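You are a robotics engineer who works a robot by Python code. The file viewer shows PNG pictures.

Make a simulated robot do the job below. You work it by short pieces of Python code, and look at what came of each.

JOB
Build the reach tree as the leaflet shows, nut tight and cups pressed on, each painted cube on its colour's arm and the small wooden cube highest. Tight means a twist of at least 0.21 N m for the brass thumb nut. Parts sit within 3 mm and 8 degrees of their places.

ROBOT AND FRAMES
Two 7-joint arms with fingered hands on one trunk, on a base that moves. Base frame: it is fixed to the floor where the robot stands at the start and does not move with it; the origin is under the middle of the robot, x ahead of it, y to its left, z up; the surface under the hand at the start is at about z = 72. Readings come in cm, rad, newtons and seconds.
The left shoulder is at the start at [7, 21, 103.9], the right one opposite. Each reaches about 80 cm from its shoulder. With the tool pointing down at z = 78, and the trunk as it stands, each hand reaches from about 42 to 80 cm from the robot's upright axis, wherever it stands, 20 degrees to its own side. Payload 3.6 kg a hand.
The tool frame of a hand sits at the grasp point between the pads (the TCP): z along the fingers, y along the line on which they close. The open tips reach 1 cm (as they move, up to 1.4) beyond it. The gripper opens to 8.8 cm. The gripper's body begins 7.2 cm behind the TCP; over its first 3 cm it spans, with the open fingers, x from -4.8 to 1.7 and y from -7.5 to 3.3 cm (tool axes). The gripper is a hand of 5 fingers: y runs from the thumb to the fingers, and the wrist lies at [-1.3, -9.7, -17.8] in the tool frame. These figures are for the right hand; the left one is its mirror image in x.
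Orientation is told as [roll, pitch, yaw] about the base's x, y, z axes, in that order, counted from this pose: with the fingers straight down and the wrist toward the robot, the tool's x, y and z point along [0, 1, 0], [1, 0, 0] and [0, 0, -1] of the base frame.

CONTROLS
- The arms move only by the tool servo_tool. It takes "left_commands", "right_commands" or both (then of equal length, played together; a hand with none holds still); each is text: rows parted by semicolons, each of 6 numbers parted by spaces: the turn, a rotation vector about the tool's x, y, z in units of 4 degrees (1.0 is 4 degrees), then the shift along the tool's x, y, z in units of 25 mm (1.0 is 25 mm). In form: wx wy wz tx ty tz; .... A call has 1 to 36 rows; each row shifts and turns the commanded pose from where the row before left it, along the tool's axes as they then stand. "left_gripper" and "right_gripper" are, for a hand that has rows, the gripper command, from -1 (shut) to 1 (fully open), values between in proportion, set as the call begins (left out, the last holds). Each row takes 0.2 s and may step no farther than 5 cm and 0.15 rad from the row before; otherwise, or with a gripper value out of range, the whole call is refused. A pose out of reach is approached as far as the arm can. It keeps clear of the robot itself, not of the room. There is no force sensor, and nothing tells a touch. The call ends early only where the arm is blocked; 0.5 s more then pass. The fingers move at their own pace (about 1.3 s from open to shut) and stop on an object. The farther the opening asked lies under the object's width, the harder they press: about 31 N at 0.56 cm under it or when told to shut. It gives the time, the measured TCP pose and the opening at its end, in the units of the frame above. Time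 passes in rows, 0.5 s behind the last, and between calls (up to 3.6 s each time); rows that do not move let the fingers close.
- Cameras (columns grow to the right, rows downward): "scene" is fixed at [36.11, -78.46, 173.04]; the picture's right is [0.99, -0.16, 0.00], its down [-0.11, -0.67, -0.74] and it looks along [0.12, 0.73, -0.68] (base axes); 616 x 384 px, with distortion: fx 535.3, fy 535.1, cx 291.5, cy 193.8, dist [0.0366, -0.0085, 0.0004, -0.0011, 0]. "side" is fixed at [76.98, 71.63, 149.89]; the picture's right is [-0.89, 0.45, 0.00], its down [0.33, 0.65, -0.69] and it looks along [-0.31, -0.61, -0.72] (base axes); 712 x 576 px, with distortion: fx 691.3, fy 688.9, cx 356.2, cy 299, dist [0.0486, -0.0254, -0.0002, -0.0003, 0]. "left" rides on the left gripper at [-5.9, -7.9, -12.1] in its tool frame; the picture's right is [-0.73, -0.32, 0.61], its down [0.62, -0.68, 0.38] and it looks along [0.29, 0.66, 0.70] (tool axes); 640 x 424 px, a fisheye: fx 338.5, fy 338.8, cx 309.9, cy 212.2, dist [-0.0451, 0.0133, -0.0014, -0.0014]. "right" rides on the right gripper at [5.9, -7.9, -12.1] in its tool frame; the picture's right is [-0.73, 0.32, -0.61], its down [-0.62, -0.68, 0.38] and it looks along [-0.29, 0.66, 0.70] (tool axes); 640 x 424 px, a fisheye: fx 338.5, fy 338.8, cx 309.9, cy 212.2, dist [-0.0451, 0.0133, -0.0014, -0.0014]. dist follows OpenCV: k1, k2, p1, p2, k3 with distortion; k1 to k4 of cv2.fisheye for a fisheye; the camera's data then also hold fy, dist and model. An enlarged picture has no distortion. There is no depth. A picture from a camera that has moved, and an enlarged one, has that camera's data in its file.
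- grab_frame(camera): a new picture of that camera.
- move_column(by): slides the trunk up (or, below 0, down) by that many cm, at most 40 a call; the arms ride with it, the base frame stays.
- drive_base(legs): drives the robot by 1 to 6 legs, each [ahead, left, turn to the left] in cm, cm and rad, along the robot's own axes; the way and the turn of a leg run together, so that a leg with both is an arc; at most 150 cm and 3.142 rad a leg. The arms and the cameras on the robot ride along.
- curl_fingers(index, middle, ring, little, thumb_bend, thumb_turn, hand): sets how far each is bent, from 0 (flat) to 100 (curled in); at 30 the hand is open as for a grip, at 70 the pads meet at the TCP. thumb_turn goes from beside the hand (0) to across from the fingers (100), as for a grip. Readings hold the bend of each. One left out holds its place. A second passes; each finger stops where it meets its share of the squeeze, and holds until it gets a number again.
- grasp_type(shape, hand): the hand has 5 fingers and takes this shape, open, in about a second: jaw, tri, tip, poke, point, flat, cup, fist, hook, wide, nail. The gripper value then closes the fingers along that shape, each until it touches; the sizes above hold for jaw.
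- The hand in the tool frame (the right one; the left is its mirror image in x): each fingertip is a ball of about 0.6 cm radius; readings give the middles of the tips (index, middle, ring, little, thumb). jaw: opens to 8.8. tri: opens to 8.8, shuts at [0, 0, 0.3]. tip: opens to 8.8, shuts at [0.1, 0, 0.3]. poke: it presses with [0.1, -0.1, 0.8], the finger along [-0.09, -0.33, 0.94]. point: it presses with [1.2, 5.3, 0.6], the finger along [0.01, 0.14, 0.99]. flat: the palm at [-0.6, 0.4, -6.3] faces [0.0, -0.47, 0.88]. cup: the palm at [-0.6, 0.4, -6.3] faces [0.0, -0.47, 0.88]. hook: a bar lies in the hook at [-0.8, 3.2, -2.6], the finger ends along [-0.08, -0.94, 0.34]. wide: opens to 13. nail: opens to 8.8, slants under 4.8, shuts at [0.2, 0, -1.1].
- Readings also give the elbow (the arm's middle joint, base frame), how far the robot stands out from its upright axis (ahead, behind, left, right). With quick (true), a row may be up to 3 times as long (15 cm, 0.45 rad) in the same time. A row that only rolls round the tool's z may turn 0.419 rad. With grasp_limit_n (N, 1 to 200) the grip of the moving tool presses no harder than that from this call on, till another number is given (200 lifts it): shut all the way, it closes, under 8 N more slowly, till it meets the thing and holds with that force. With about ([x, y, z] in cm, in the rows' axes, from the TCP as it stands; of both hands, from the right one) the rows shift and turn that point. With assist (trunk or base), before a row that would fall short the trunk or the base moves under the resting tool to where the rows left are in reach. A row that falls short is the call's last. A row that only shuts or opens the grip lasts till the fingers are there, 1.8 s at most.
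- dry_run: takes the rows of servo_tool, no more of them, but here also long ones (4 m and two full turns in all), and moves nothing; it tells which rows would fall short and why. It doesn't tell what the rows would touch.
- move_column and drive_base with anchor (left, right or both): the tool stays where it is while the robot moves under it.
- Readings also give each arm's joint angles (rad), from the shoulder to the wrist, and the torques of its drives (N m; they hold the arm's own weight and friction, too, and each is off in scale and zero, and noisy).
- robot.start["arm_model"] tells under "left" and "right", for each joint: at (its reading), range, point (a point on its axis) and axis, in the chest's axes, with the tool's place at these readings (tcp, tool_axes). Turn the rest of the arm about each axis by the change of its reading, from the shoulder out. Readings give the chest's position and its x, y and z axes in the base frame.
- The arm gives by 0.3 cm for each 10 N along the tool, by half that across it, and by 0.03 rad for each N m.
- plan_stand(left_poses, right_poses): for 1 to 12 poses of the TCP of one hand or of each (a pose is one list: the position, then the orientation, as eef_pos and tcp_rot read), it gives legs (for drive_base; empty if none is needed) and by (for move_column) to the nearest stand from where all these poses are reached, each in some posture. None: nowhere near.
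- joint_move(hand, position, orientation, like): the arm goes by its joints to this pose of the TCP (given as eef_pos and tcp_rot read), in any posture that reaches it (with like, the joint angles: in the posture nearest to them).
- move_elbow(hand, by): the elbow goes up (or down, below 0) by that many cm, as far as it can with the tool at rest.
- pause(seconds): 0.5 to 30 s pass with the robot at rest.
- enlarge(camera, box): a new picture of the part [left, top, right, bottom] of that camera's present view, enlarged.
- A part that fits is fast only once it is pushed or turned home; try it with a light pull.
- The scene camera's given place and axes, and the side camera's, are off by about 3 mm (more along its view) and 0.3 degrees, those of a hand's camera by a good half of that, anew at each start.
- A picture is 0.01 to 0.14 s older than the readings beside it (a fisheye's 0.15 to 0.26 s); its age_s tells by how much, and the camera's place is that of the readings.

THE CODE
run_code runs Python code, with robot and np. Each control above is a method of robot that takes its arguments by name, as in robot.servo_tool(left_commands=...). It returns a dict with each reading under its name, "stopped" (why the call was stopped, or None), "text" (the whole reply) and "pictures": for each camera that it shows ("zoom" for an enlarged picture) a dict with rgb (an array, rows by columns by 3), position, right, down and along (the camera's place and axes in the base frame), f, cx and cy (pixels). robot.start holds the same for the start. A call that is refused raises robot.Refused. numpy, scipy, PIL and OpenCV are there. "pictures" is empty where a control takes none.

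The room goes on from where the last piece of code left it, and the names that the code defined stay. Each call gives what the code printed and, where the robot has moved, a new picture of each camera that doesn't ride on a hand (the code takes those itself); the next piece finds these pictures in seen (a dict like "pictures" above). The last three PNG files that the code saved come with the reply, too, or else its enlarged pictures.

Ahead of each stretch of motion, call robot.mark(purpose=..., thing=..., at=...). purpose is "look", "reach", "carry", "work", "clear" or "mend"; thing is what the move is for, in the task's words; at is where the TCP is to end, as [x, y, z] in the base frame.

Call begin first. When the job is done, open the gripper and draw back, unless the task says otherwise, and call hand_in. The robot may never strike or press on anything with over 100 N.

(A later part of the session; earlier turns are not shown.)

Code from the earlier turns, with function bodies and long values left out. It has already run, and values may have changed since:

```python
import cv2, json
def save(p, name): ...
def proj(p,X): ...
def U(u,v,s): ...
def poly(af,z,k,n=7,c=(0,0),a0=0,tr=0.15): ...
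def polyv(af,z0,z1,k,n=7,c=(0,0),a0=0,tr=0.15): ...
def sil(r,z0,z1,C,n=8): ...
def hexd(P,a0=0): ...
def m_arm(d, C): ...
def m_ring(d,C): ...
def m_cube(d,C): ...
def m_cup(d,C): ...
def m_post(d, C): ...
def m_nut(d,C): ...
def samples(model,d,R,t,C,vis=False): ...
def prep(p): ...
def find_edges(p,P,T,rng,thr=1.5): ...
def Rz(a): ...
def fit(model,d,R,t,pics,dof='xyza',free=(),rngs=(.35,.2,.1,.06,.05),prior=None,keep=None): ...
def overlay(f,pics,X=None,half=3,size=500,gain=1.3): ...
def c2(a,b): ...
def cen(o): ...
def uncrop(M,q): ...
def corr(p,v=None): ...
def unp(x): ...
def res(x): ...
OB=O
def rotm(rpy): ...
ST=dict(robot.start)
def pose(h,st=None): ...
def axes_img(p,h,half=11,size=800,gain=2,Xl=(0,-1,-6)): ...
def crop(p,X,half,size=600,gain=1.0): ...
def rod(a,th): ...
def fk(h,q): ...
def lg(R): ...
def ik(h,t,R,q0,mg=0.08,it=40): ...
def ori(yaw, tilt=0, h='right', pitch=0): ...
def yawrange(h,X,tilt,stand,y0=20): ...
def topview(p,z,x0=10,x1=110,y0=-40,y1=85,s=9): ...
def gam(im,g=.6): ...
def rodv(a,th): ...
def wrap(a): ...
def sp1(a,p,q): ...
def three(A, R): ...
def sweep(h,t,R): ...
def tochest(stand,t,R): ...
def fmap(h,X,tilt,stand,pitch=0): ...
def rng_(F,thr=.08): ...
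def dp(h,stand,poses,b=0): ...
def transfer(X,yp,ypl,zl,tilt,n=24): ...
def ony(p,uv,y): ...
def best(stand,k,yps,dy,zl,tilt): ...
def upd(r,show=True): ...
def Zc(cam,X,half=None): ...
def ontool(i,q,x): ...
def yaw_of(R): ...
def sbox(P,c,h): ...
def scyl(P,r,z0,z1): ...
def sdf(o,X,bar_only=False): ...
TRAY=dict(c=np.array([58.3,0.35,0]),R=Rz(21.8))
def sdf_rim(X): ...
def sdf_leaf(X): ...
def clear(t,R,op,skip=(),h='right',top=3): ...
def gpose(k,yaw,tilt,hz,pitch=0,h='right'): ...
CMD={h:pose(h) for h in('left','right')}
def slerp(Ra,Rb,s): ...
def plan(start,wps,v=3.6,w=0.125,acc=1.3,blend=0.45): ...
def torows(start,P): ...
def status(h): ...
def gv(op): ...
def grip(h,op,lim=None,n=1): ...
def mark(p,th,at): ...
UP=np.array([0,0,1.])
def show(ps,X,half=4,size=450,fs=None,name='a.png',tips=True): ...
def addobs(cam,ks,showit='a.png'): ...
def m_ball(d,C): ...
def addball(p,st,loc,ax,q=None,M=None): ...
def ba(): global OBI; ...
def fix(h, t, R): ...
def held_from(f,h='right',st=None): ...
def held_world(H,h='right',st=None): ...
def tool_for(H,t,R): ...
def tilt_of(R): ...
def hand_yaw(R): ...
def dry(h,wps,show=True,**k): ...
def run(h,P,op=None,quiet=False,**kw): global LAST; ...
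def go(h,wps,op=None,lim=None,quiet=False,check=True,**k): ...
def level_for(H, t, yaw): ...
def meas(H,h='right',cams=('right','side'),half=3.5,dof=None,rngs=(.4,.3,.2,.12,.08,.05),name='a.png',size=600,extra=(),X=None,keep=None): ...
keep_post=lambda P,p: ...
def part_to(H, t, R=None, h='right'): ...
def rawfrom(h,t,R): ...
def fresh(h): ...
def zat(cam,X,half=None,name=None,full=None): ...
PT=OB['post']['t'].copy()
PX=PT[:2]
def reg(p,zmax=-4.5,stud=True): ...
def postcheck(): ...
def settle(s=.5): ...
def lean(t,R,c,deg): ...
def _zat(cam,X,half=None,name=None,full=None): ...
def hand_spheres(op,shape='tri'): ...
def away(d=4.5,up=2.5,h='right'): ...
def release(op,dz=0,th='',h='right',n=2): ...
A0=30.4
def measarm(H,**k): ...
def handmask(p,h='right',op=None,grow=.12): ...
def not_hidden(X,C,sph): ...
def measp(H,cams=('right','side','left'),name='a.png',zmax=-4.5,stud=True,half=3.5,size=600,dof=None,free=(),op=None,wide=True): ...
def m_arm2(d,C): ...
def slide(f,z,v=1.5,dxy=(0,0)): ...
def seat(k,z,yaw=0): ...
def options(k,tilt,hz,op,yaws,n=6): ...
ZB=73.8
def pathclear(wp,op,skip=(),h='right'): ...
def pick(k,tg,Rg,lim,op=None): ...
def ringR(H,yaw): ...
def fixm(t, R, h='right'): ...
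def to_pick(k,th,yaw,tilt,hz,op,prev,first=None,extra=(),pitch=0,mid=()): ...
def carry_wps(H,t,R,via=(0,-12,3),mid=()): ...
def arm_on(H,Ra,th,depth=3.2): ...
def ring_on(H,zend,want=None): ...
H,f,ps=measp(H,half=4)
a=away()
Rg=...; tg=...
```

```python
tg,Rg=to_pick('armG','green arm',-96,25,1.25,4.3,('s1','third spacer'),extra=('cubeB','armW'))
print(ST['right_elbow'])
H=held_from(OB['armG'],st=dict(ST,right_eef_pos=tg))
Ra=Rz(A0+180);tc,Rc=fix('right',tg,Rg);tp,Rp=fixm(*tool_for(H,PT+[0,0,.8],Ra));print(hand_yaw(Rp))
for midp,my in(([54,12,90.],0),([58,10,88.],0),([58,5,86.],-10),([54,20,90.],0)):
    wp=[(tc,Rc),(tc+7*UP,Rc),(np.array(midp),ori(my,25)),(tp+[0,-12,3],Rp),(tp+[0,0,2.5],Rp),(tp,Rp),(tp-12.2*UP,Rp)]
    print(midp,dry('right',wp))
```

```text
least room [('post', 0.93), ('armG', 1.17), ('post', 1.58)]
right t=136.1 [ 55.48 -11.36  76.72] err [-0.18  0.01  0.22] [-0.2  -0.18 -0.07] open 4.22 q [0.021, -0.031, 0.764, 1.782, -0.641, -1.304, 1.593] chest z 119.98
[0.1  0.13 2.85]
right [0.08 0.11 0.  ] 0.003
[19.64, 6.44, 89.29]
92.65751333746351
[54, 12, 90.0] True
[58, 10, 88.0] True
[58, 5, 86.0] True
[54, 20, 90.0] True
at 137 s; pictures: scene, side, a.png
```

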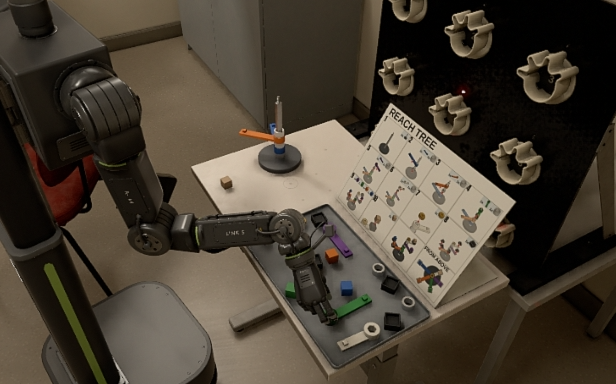

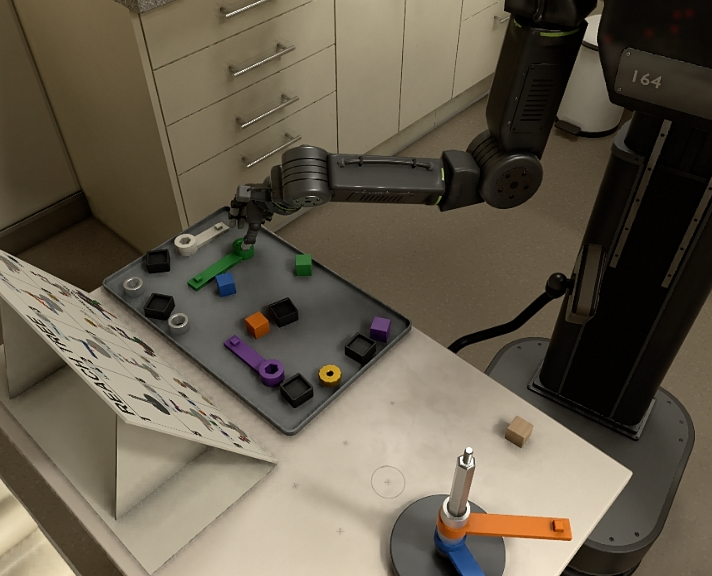

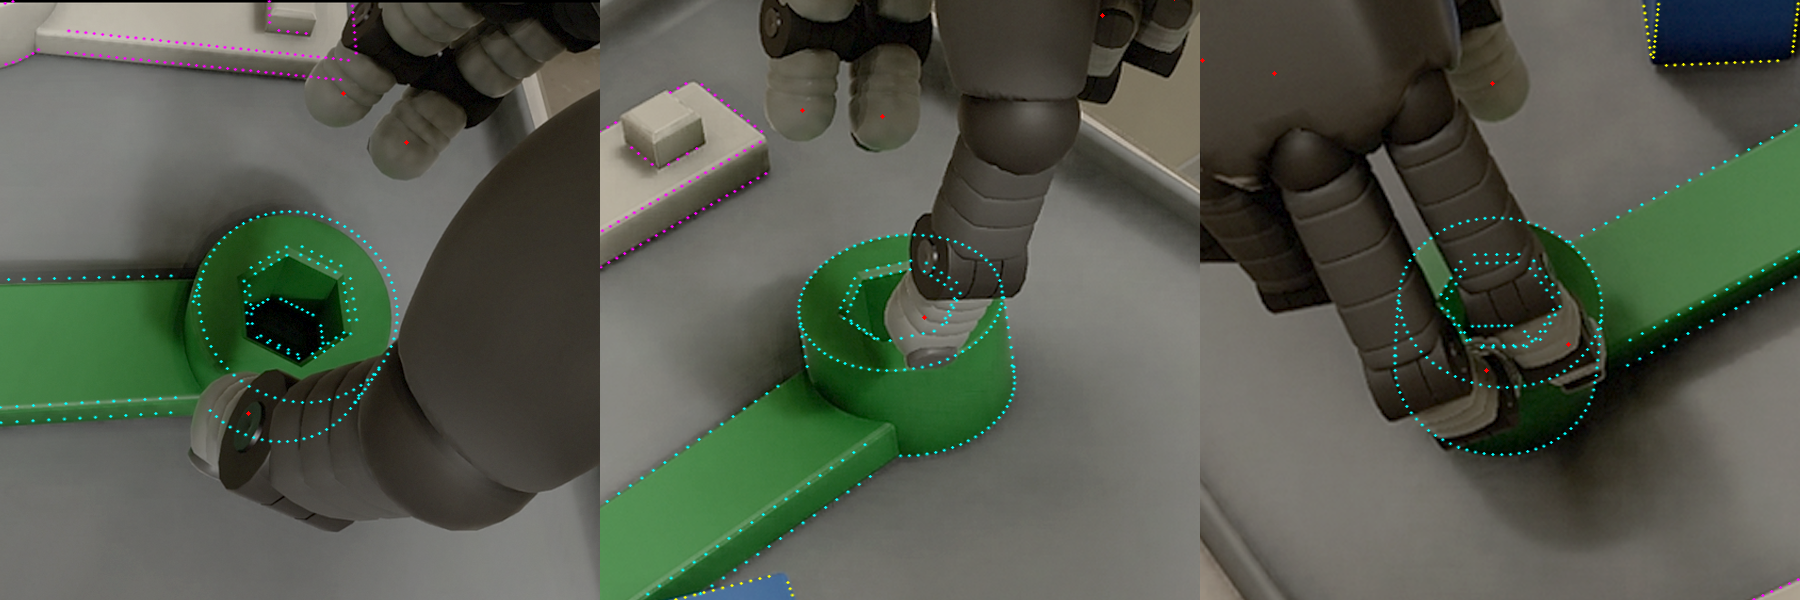

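```python
H=pick('armG',tg+[.06,.09,0],Rg,18)
print(ST['right_elbow'])
mark('carry','green arm',np.r_[PX,84.6])
t1,R1=CMD['right']
go('right',[(t1+3*UP,R1,1.5),(t1+7*UP,R1),(np.array([57,4,89.]),ori(10,25))])
print(ST['right_elbow'])
Ra=Rz(A0+180);tp,Rp=fixm(*tool_for(H,PT+[0,0,.8],Ra))
wp=[(tp+[0,-12,3],Rp),(tp+[0,0,2.5],Rp),(tp,Rp,1.3)]
print(dry('right',wp+[(tp-12.2*UP,Rp)]))
```

```text
at grasp [-0.21 -0.18 -0.  ]
right t=139.1 [ 55.22 -11.54  73.85] err [-0.4  -0.12  0.2 ] [-0.34  0.09 -0.27] open 2.85 q [-0.017, -0.002, 0.724, 1.693, -0.628, -1.251, 1.693] chest z 120.01
  tips [[0.84, 2.01, 0.34], [-0.69, 2.04, 0.34], [-2.09, -0.63, -4.87], [-2.96, -0.6, -5.41], [0.01, -2.02, 0.25]] [57.0, 58.0, 97.0, 98.0, 57.0, 100.0]
[19.15, 4.82, 88.96]
right t=144.3 [56.63  3.97 89.12] err [-0.37 -0.03  0.12] [-0.33 -0.23  0.26] open 2.52 q [-0.382, 0.691, 0.565, 1.998, 1.033, -1.141, 0.354] chest z 119.75
[21.72, -15.07, 97.78]
True
at 144 s; pictures: scene, side
```

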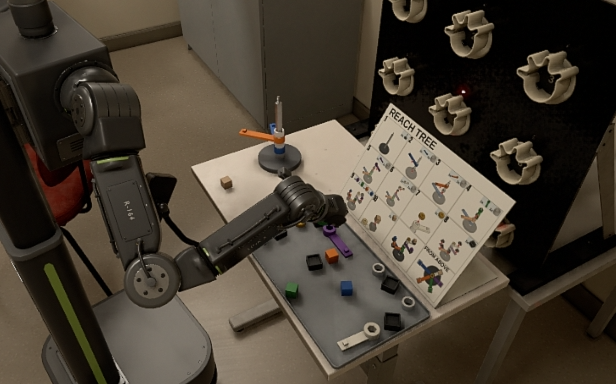

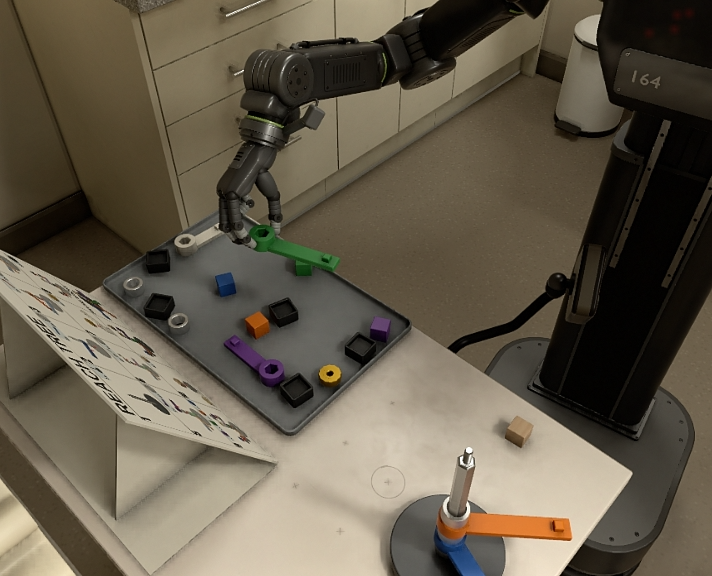

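```python
go('right',wp);settle();print(ST['right_elbow'])
H,f,ps=measp(H,cams=('right','side','left','scene'),size=700)
```

```text
right t=148.8 [52.64 46.64 96.62] err [-0.56 -0.03 -0.05] [-0.56 -0.13  0.2 ] open 2.51 q [1.274, 0.372, -1.223, 1.005, 1.885, -1.241, -0.471] chest z 119.77
[45.95, 12.36, 111.91]
reg right [-0.   -0.16] 0.011 [56, 138]; reg left [ 0.01 -0.06] 0.011 [107, 196]; 
held: off axis [-0.184  0.238] z 95.14 tilt [-0.2  -0.23] yaw -148.03 mad 0.012 | moved in hand [0.06 0.34 0.04] [ 0.5 -0.3  1.6]
lean 25.2 in hand [-0.43  0.26  1.33]
at 149 s; pictures: scene, side, a.png
```

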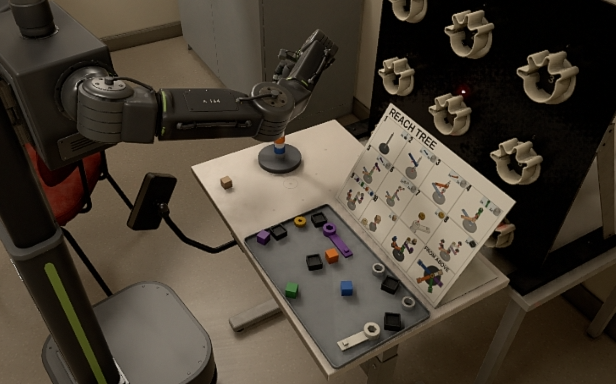

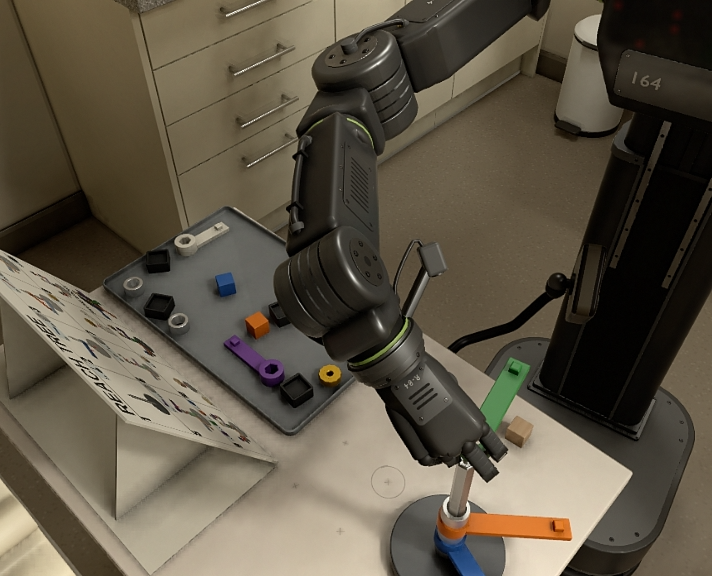

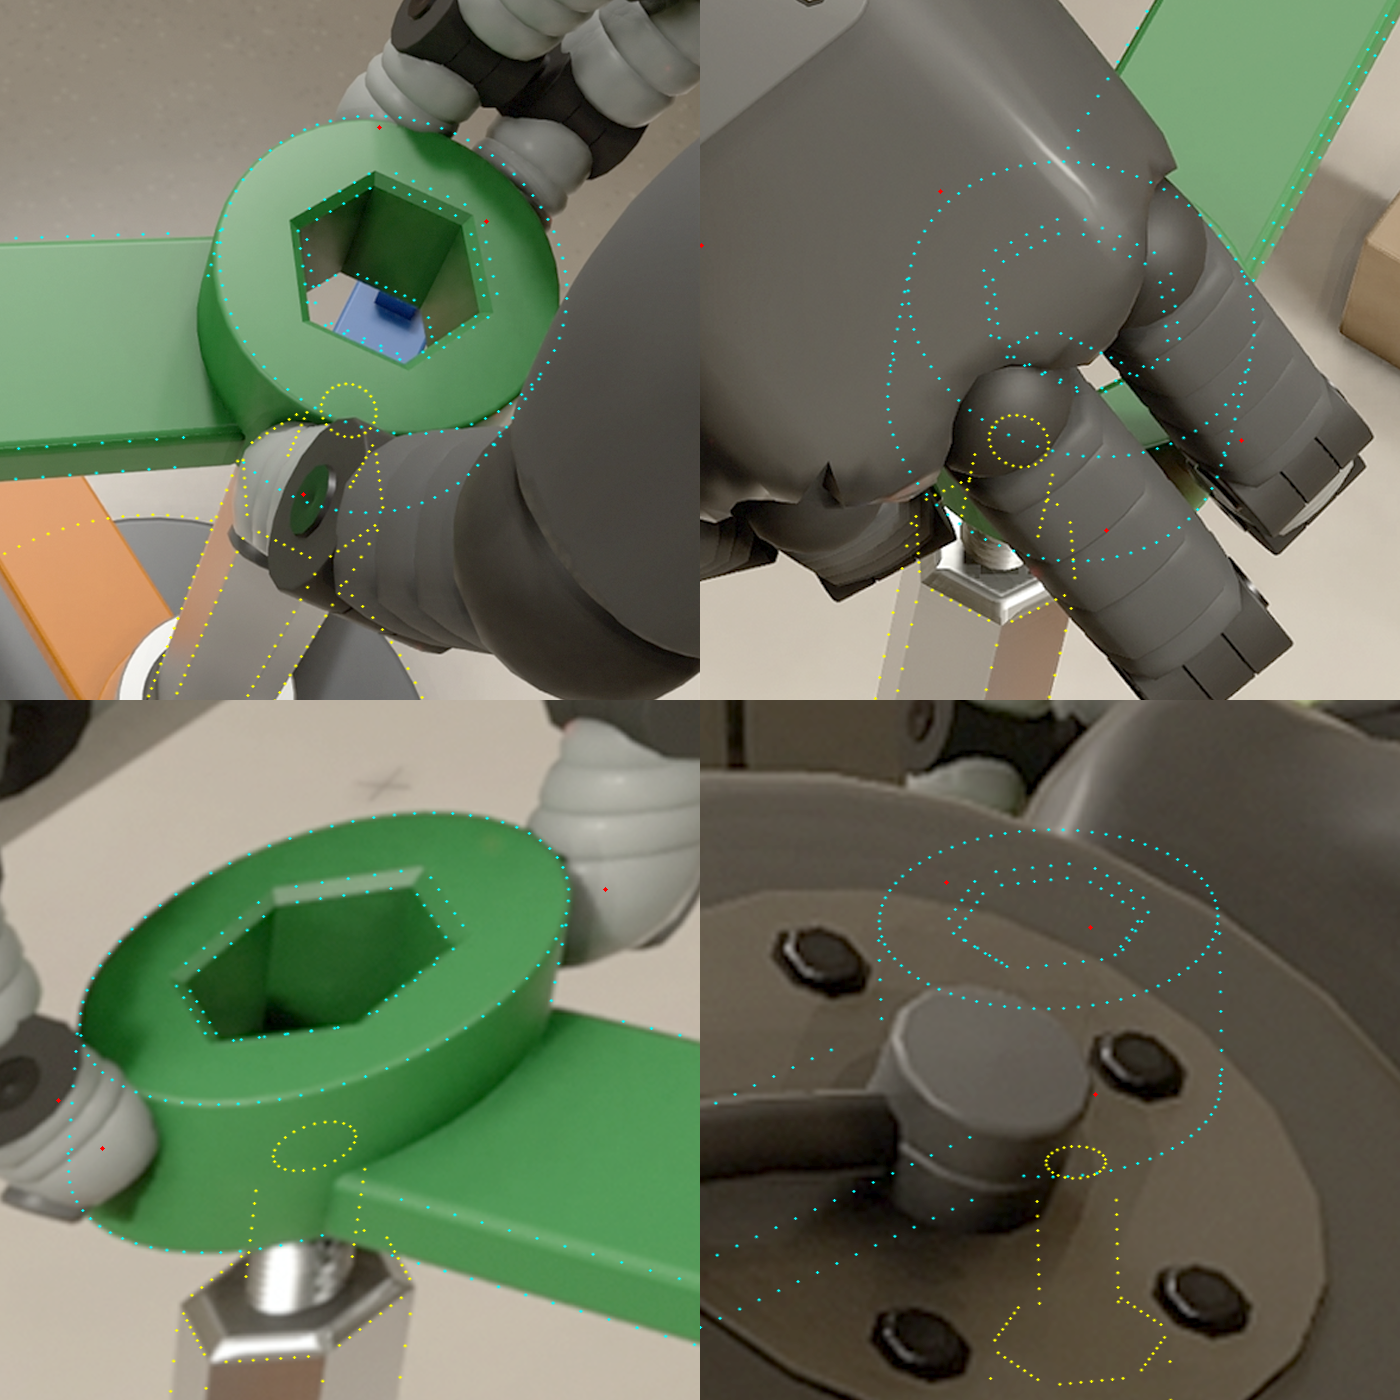

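```python
go('right',[(*part_to(H,np.r_[PX,94.6],Ra),.6),(*part_to(H,np.r_[PX,92.95],Ra),.7)],lim=11);settle()
H,f,ps=measp(H)
t1,R1=part_to(H,np.r_[PX,92.6],Ra);print(dry('right',[(t1,R1),(t1-9.5*UP,R1,1.4)]))
```

```text
right t=150.7 [52.93 46.37 94.41] err [-0.45 -0.07 -0.07] [-0.39 -0.28  0.33] open 2.57 q [1.236, 0.374, -1.222, 0.991, 1.868, -1.208, -0.485] chest z 119.77
reg right [-0.03 -0.06] 0.011 [47, 131]; reg left [-0.01 -0.05] 0.011 [111, 179]; 
held: off axis [ 0.059 -0.006] z 92.93 tilt [0.34 0.33] yaw -150.15 mad 0.014 | moved in hand [-0.02 -0.14 -0.1 ] [-0.5  0.5 -0.7]
lean 24.7 in hand [-0.45  0.12  1.43]
True
at 151 s; pictures: scene, side, a.png
```

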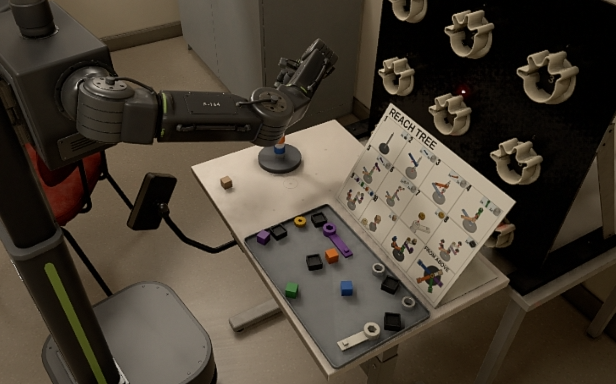

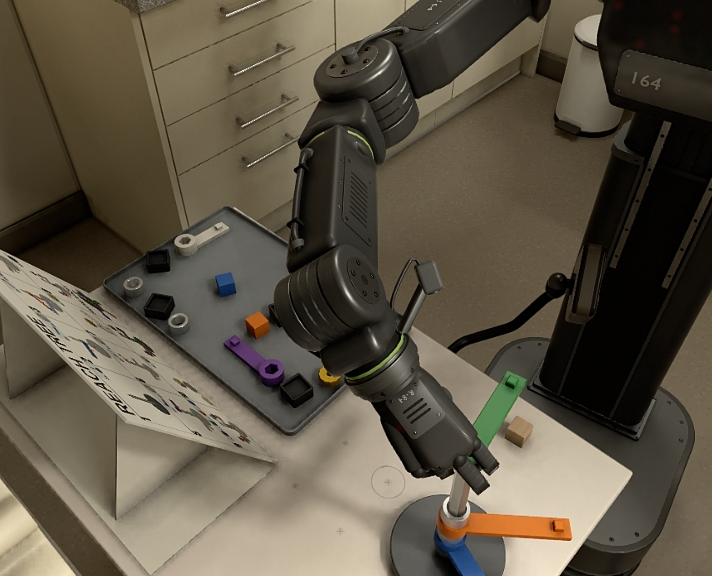

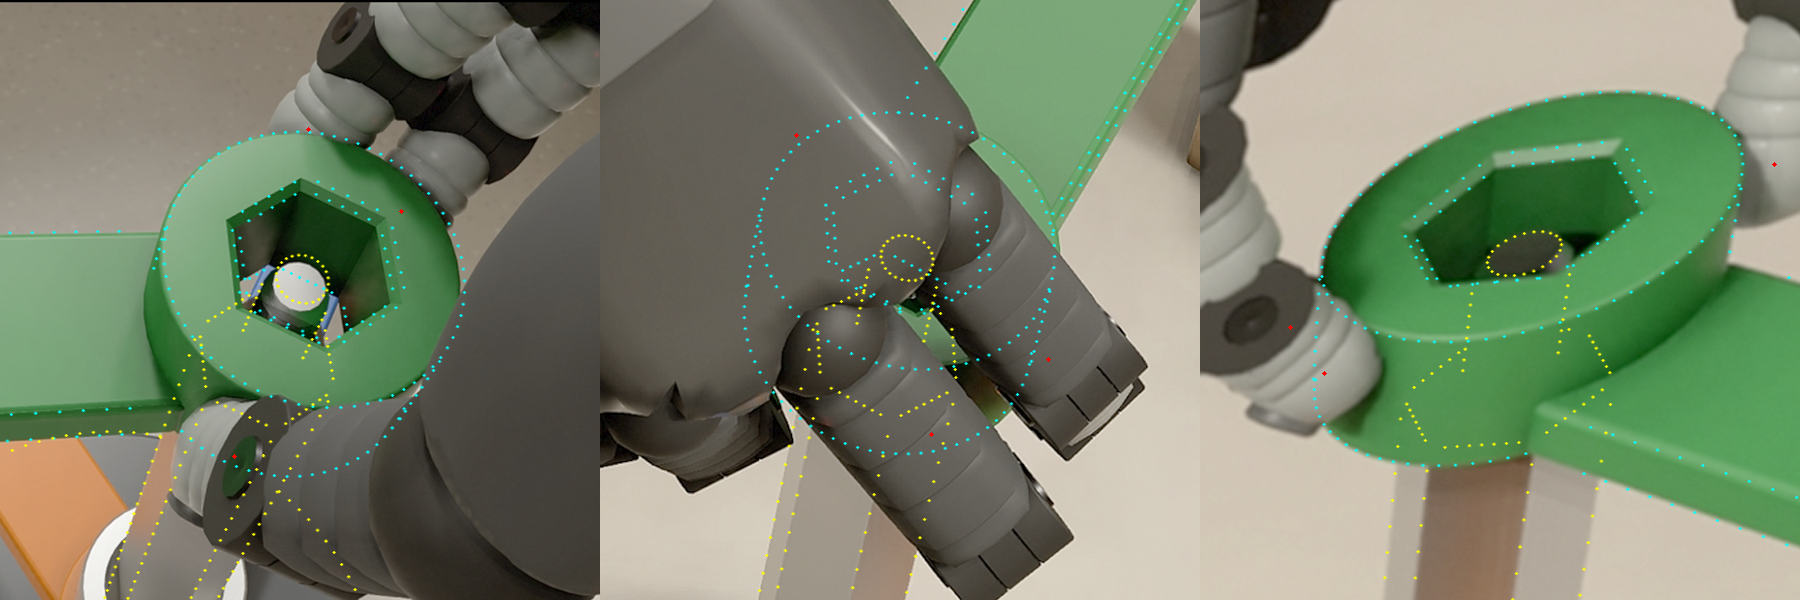

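```python
arm_on(H,Ra,'green arm')
H,f,ps=measp(H);g=postcheck()
```

```text
right t=153.3 [52.85 46.28 90.89] err [-0.47 -0.16 -0.07] [-0.38  0.01  0.24] open 2.62 q [1.176, 0.346, -1.211, 0.927, 1.857, -1.182, -0.571] chest z 119.77
reg right [-0.09 -0.1 ] 0.016 [93, 163]; reg left [-0.02 -0.04] 0.014 [156, 202]; 
held: off axis [-0.004 -0.027] z 89.35 tilt [ 0.68 -0.39] yaw -149.61 mad 0.011 | moved in hand [ 0.01  0.05 -0.04] [0.3 0.6 0. ]
lean 24.1 in hand [-0.48  0.17  1.46]
post moved [ 0. -0.  0.] tilt [ 0.01 -0.01] yaw 30.48 0.007
at 154 s; pictures: scene, side, a.png
```

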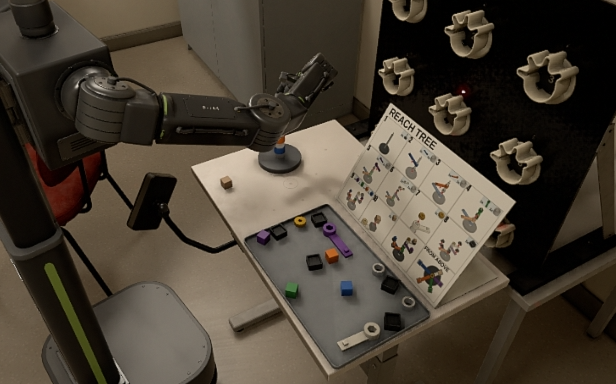

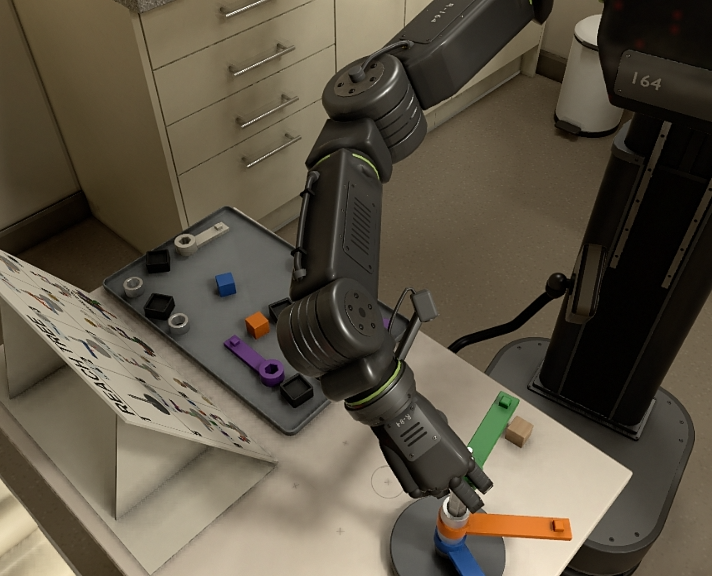

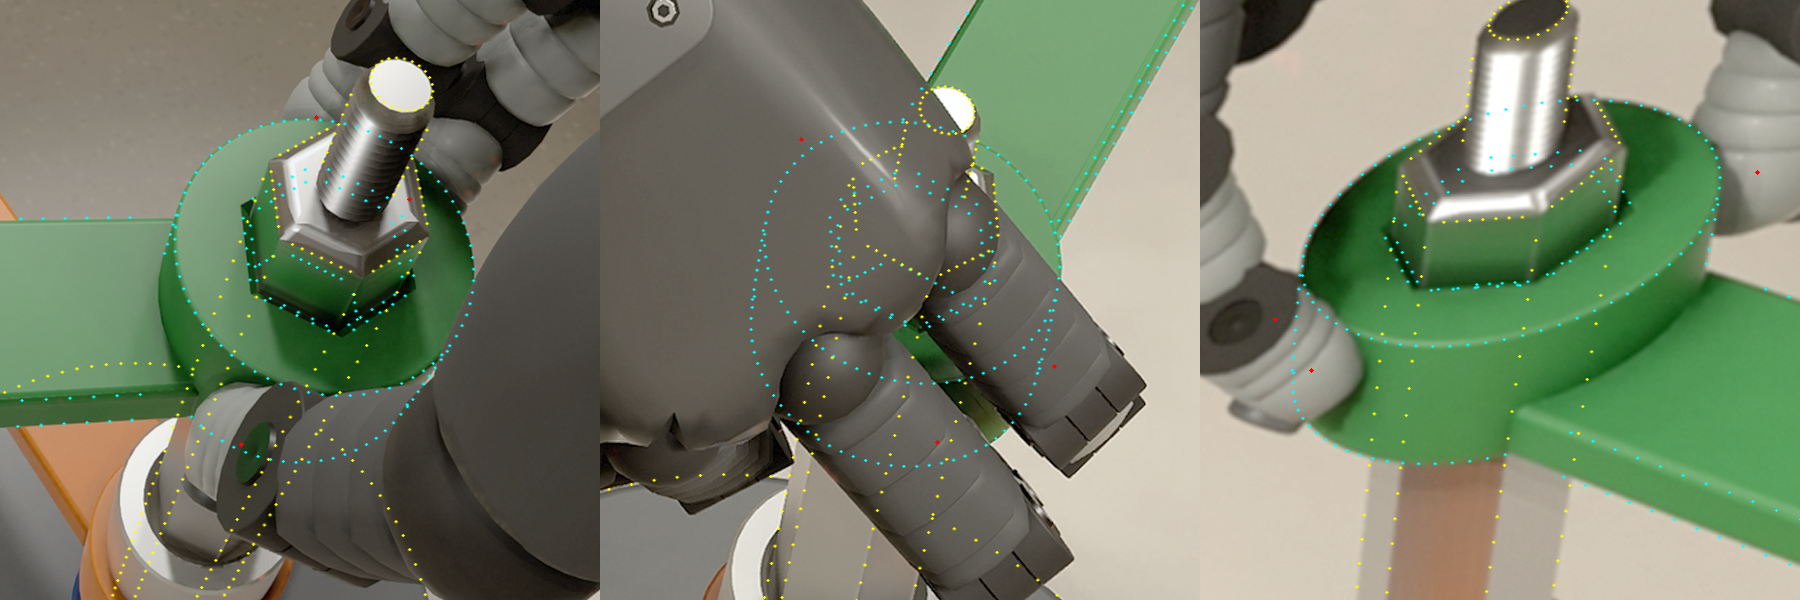

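```python
slide(f,ZB+9.4)
H,f,ps=measp(H,name='b.png');g=postcheck()
seat('armG',ZB+9.4,A0+180)
X=np.array([71.3,-5,73]);pp=[Zc('side',X,9),Zc('scene',X,9)]
ims=[]
for p in pp:
    im,M=crop(p,X,9,900);im=gam(im,.6)
    for xx,zz,col in((13.0,73.3,(255,0,0)),(12.7,72.42,(0,255,0))):
        Q=np.array([[xx,y,0] for y in np.arange(-20,5,.5)])@TRAY['R'].T+TRAY['c']+[0,0,zz]
        for q in proj(p,Q)@M[:,:2].T+M[:,2]: cv2.circle(im,(int(q[0]),int(q[1])),2,col,-1)
    ims.append(im)
save(np.hstack(ims),'a.png')
```

```text
right t=155.2 [52.88 46.33 84.82] err [-0.44 -0.11  0.01] [-0.44  0.06  0.13] open 2.58 q [1.11, 0.258, -1.225, 0.726, 1.885, -1.143, -0.745] chest z 119.95
reg right [ 0.   -0.06] 0.009 [43, 154]; reg left [-0.05 -0.11] 0.013 [160, 177]; 
held: off axis [-0.007 -0.008] z 83.36 tilt [0.41 0.24] yaw -149.72 mad 0.013 | moved in hand [-0.14 -0.01 -0.08] [-0.5 -0.5  0.1]
lean 24.6 in hand [-0.39  0.17  1.59]
post moved [-0.01 -0.    0.  ] tilt [-0.02  0.01] yaw 30.17 0.005
at 156 s; pictures: scene, side, b.png, a.png
```

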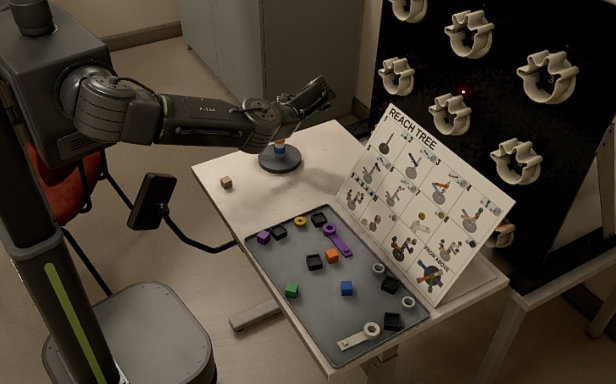

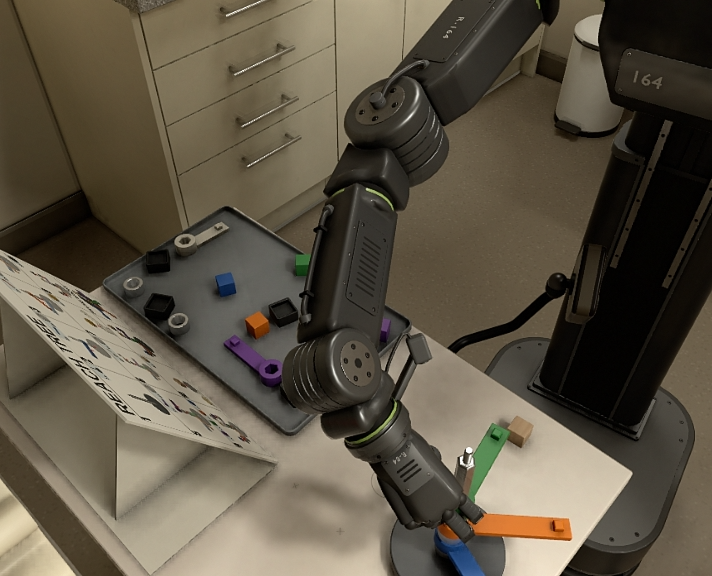

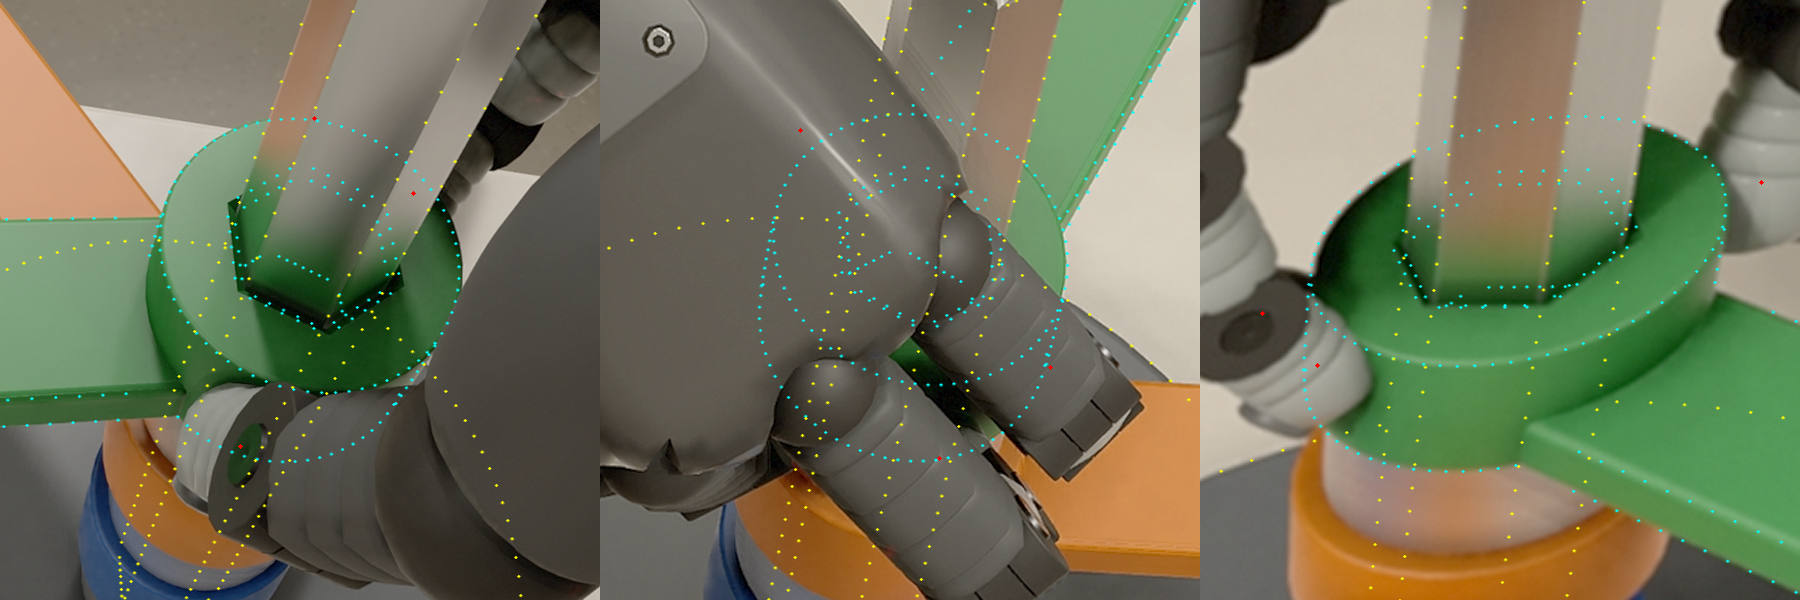

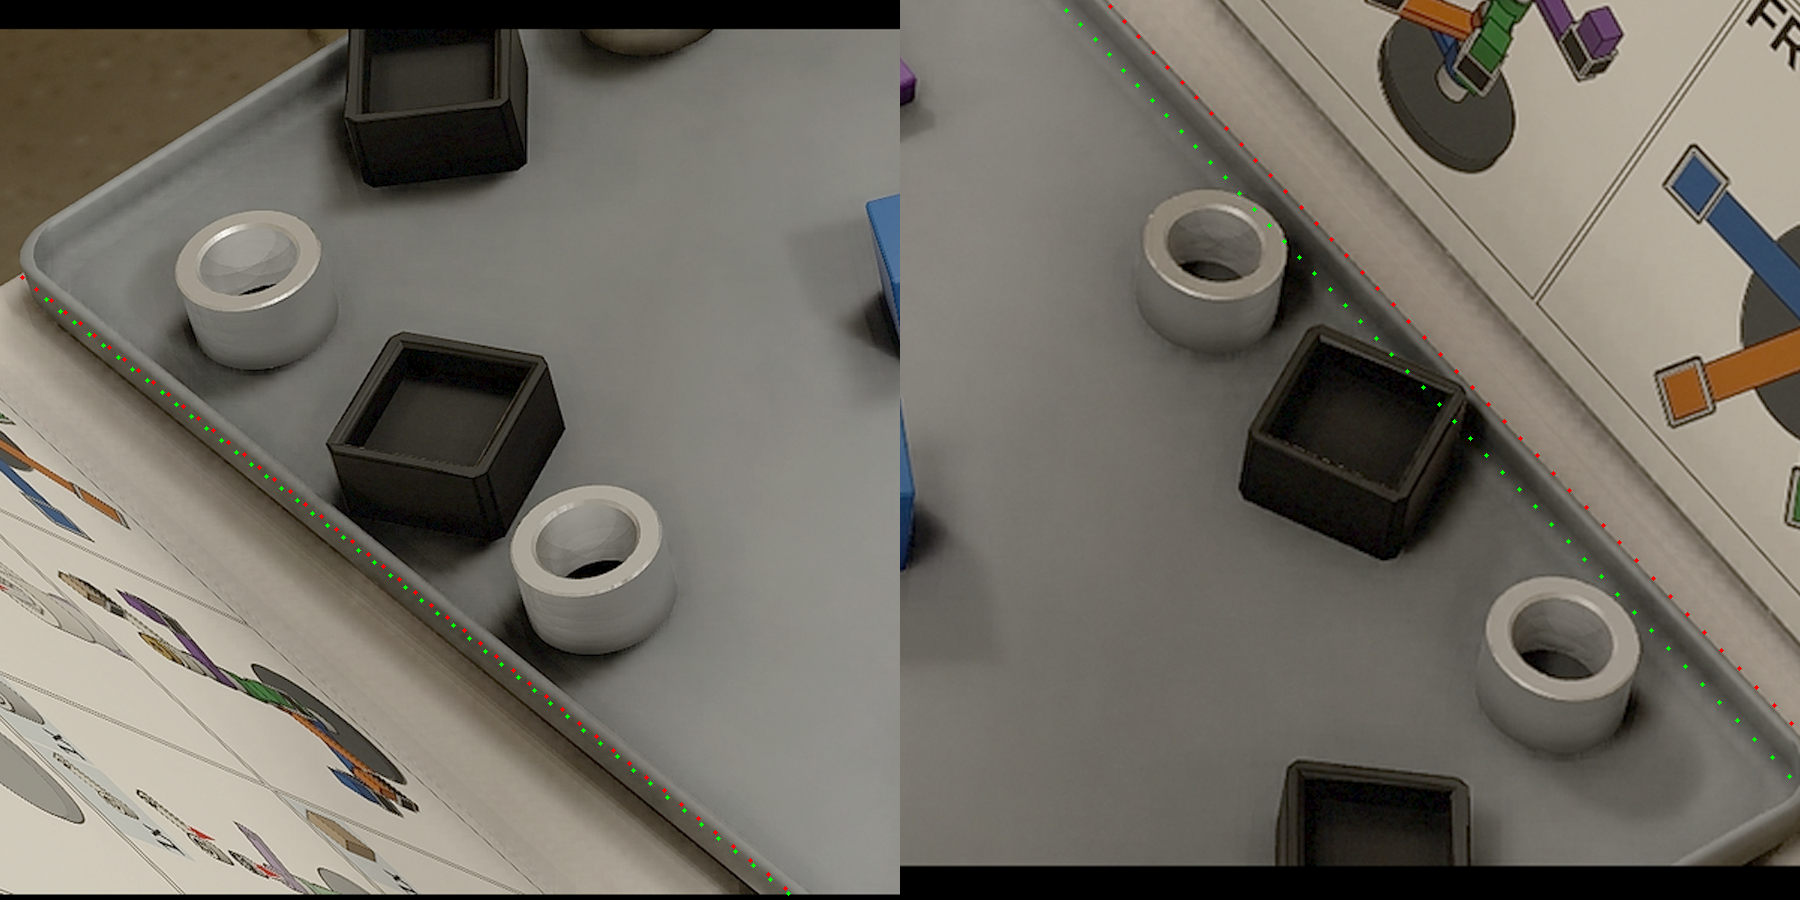

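```python
def sdf_rim(X):
    P=(X-TRAY['c'])@TRAY['R'];d=abs(np.maximum(abs(P[...,0])-12.87,abs(P[...,1])-21.0))
    return np.hypot(d,np.maximum(P[...,2]-73.05,0))-.22
for k in('s4','s5'):
    r=[]
    for y in range(-70,31,5):
        for tl in(0,8,16):
            for pt in(0,6):
                c=clear(*gpose(k,y,tl,1.22,pt),3.6,[k],top=2);r.append((c[0][1],y,tl,pt,c))
    print(k);[print('  ',x) for x in sorted(r,reverse=True)[:5]]
t1,R1=CMD['right']
first=[(t1+[3.3,0,4],R1,1.5),(t1+[3.5,-8,5],R1)]
tg,Rg=gpose('s5',-50,16,1.2);tc,Rc=fixm(tg,Rg)
wp=first+[(np.array([60,15,86.]),ori(20,20)),(tc+7*UP,Rc),(tc,Rc)];pathclear(wp[:-1],4.3,['armG']);print(dry('right',wp))
```

```text
s4
   (0.18, -20, 16, 6, [('rim', 0.18), ('c4', 0.42)])
   (0.17, -25, 16, 6, [('c4', 0.17), ('rim', 0.22)])
   (0.16, -15, 16, 6, [('rim', 0.16), ('c4', 0.66)])
   (0.14, -10, 16, 6, [('rim', 0.14), ('c4', 0.88)])
   (0.12, -25, 8, 6, [('rim', 0.12), ('c4', 0.22)])
s5
   (0.74, -45, 16, 6, [('c4', 0.74), ('rim', 0.81)])
   (0.72, -50, 16, 0, [('c4', 0.72), ('rim', 0.78)])
   (0.68, -40, 16, 6, [('rim', 0.68), ('c4', 0.99)])
   (0.65, -50, 8, 0, [('c4', 0.65), ('rim', 0.73)])
   (0.63, -45, 16, 0, [('rim', 0.63), ('c4', 0.9)])
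least room [('post', 1.18), ('post', 1.46), ('post', 1.79)]
True
at 156 s; pictures: scene, side
```

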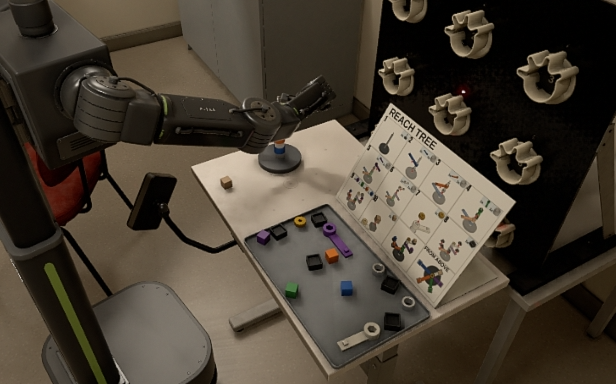

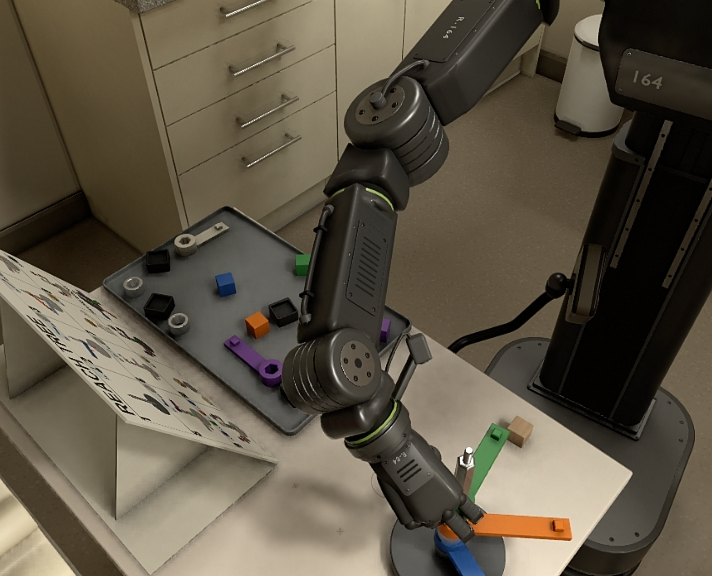

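```python
run('right',[(CMD['right'][0]-.17*UP,CMD['right'][1])],quiet=True)
t1,R1=CMD['right'];first=[(t1+[3.3,0,4],R1,1.5),(t1+[3.5,-8,5],R1)]
tg,Rg=to_pick('s5','fourth spacer',-48,18,1.2,4.2,('armG','green arm'),first=first,mid=[(np.array([60,15,86.]),ori(20,20))],extra=('c4','c5'))
print(ST['right_elbow'])
def checkarm(k):
    o=OB[k];X=o['t']+o['R']@[o['d']['L']/2,0,1];pp=[Zc(c,X,o['d']['L']/2+3) for c in('side','left')]
    g=fit(o['model'],o['d'],o['R'],o['t'],pp[:1],'zarp',rngs=(.3,.2,.1,.05));print(k,'z',g['t'][2].round(2),'want',o['t'][2].round(2),'tilt',tilt_of(g['R']),'yaw',round(g['yaw'],1),round(g['mad'],3));return g,pp
g,pp=checkarm('armG');show(pp,OB['armG']['t'],7,700,[g],'b.png')
```

```text
least room [('post', 1.13), ('post', 1.42), ('s5', 1.6)]
right t=164.5 [ 73.55 -10.92  76.61] err [-0.25 -0.12  0.15] [-0.21 -0.19  0.34] open 4.25 q [0.641, 1.197, -1.192, 1.073, 0.644, -0.63, 1.93] chest z 119.85
[0.03 0.01 2.78]
right [-0.08  0.04  0.  ] 0.005
[38.25, -13.69, 109.43]
armG z 83.22 want 83.2 tilt [-1.64 -0.67] yaw -149.5 0.01
at 165 s; pictures: scene, side, a.png, b.png
```

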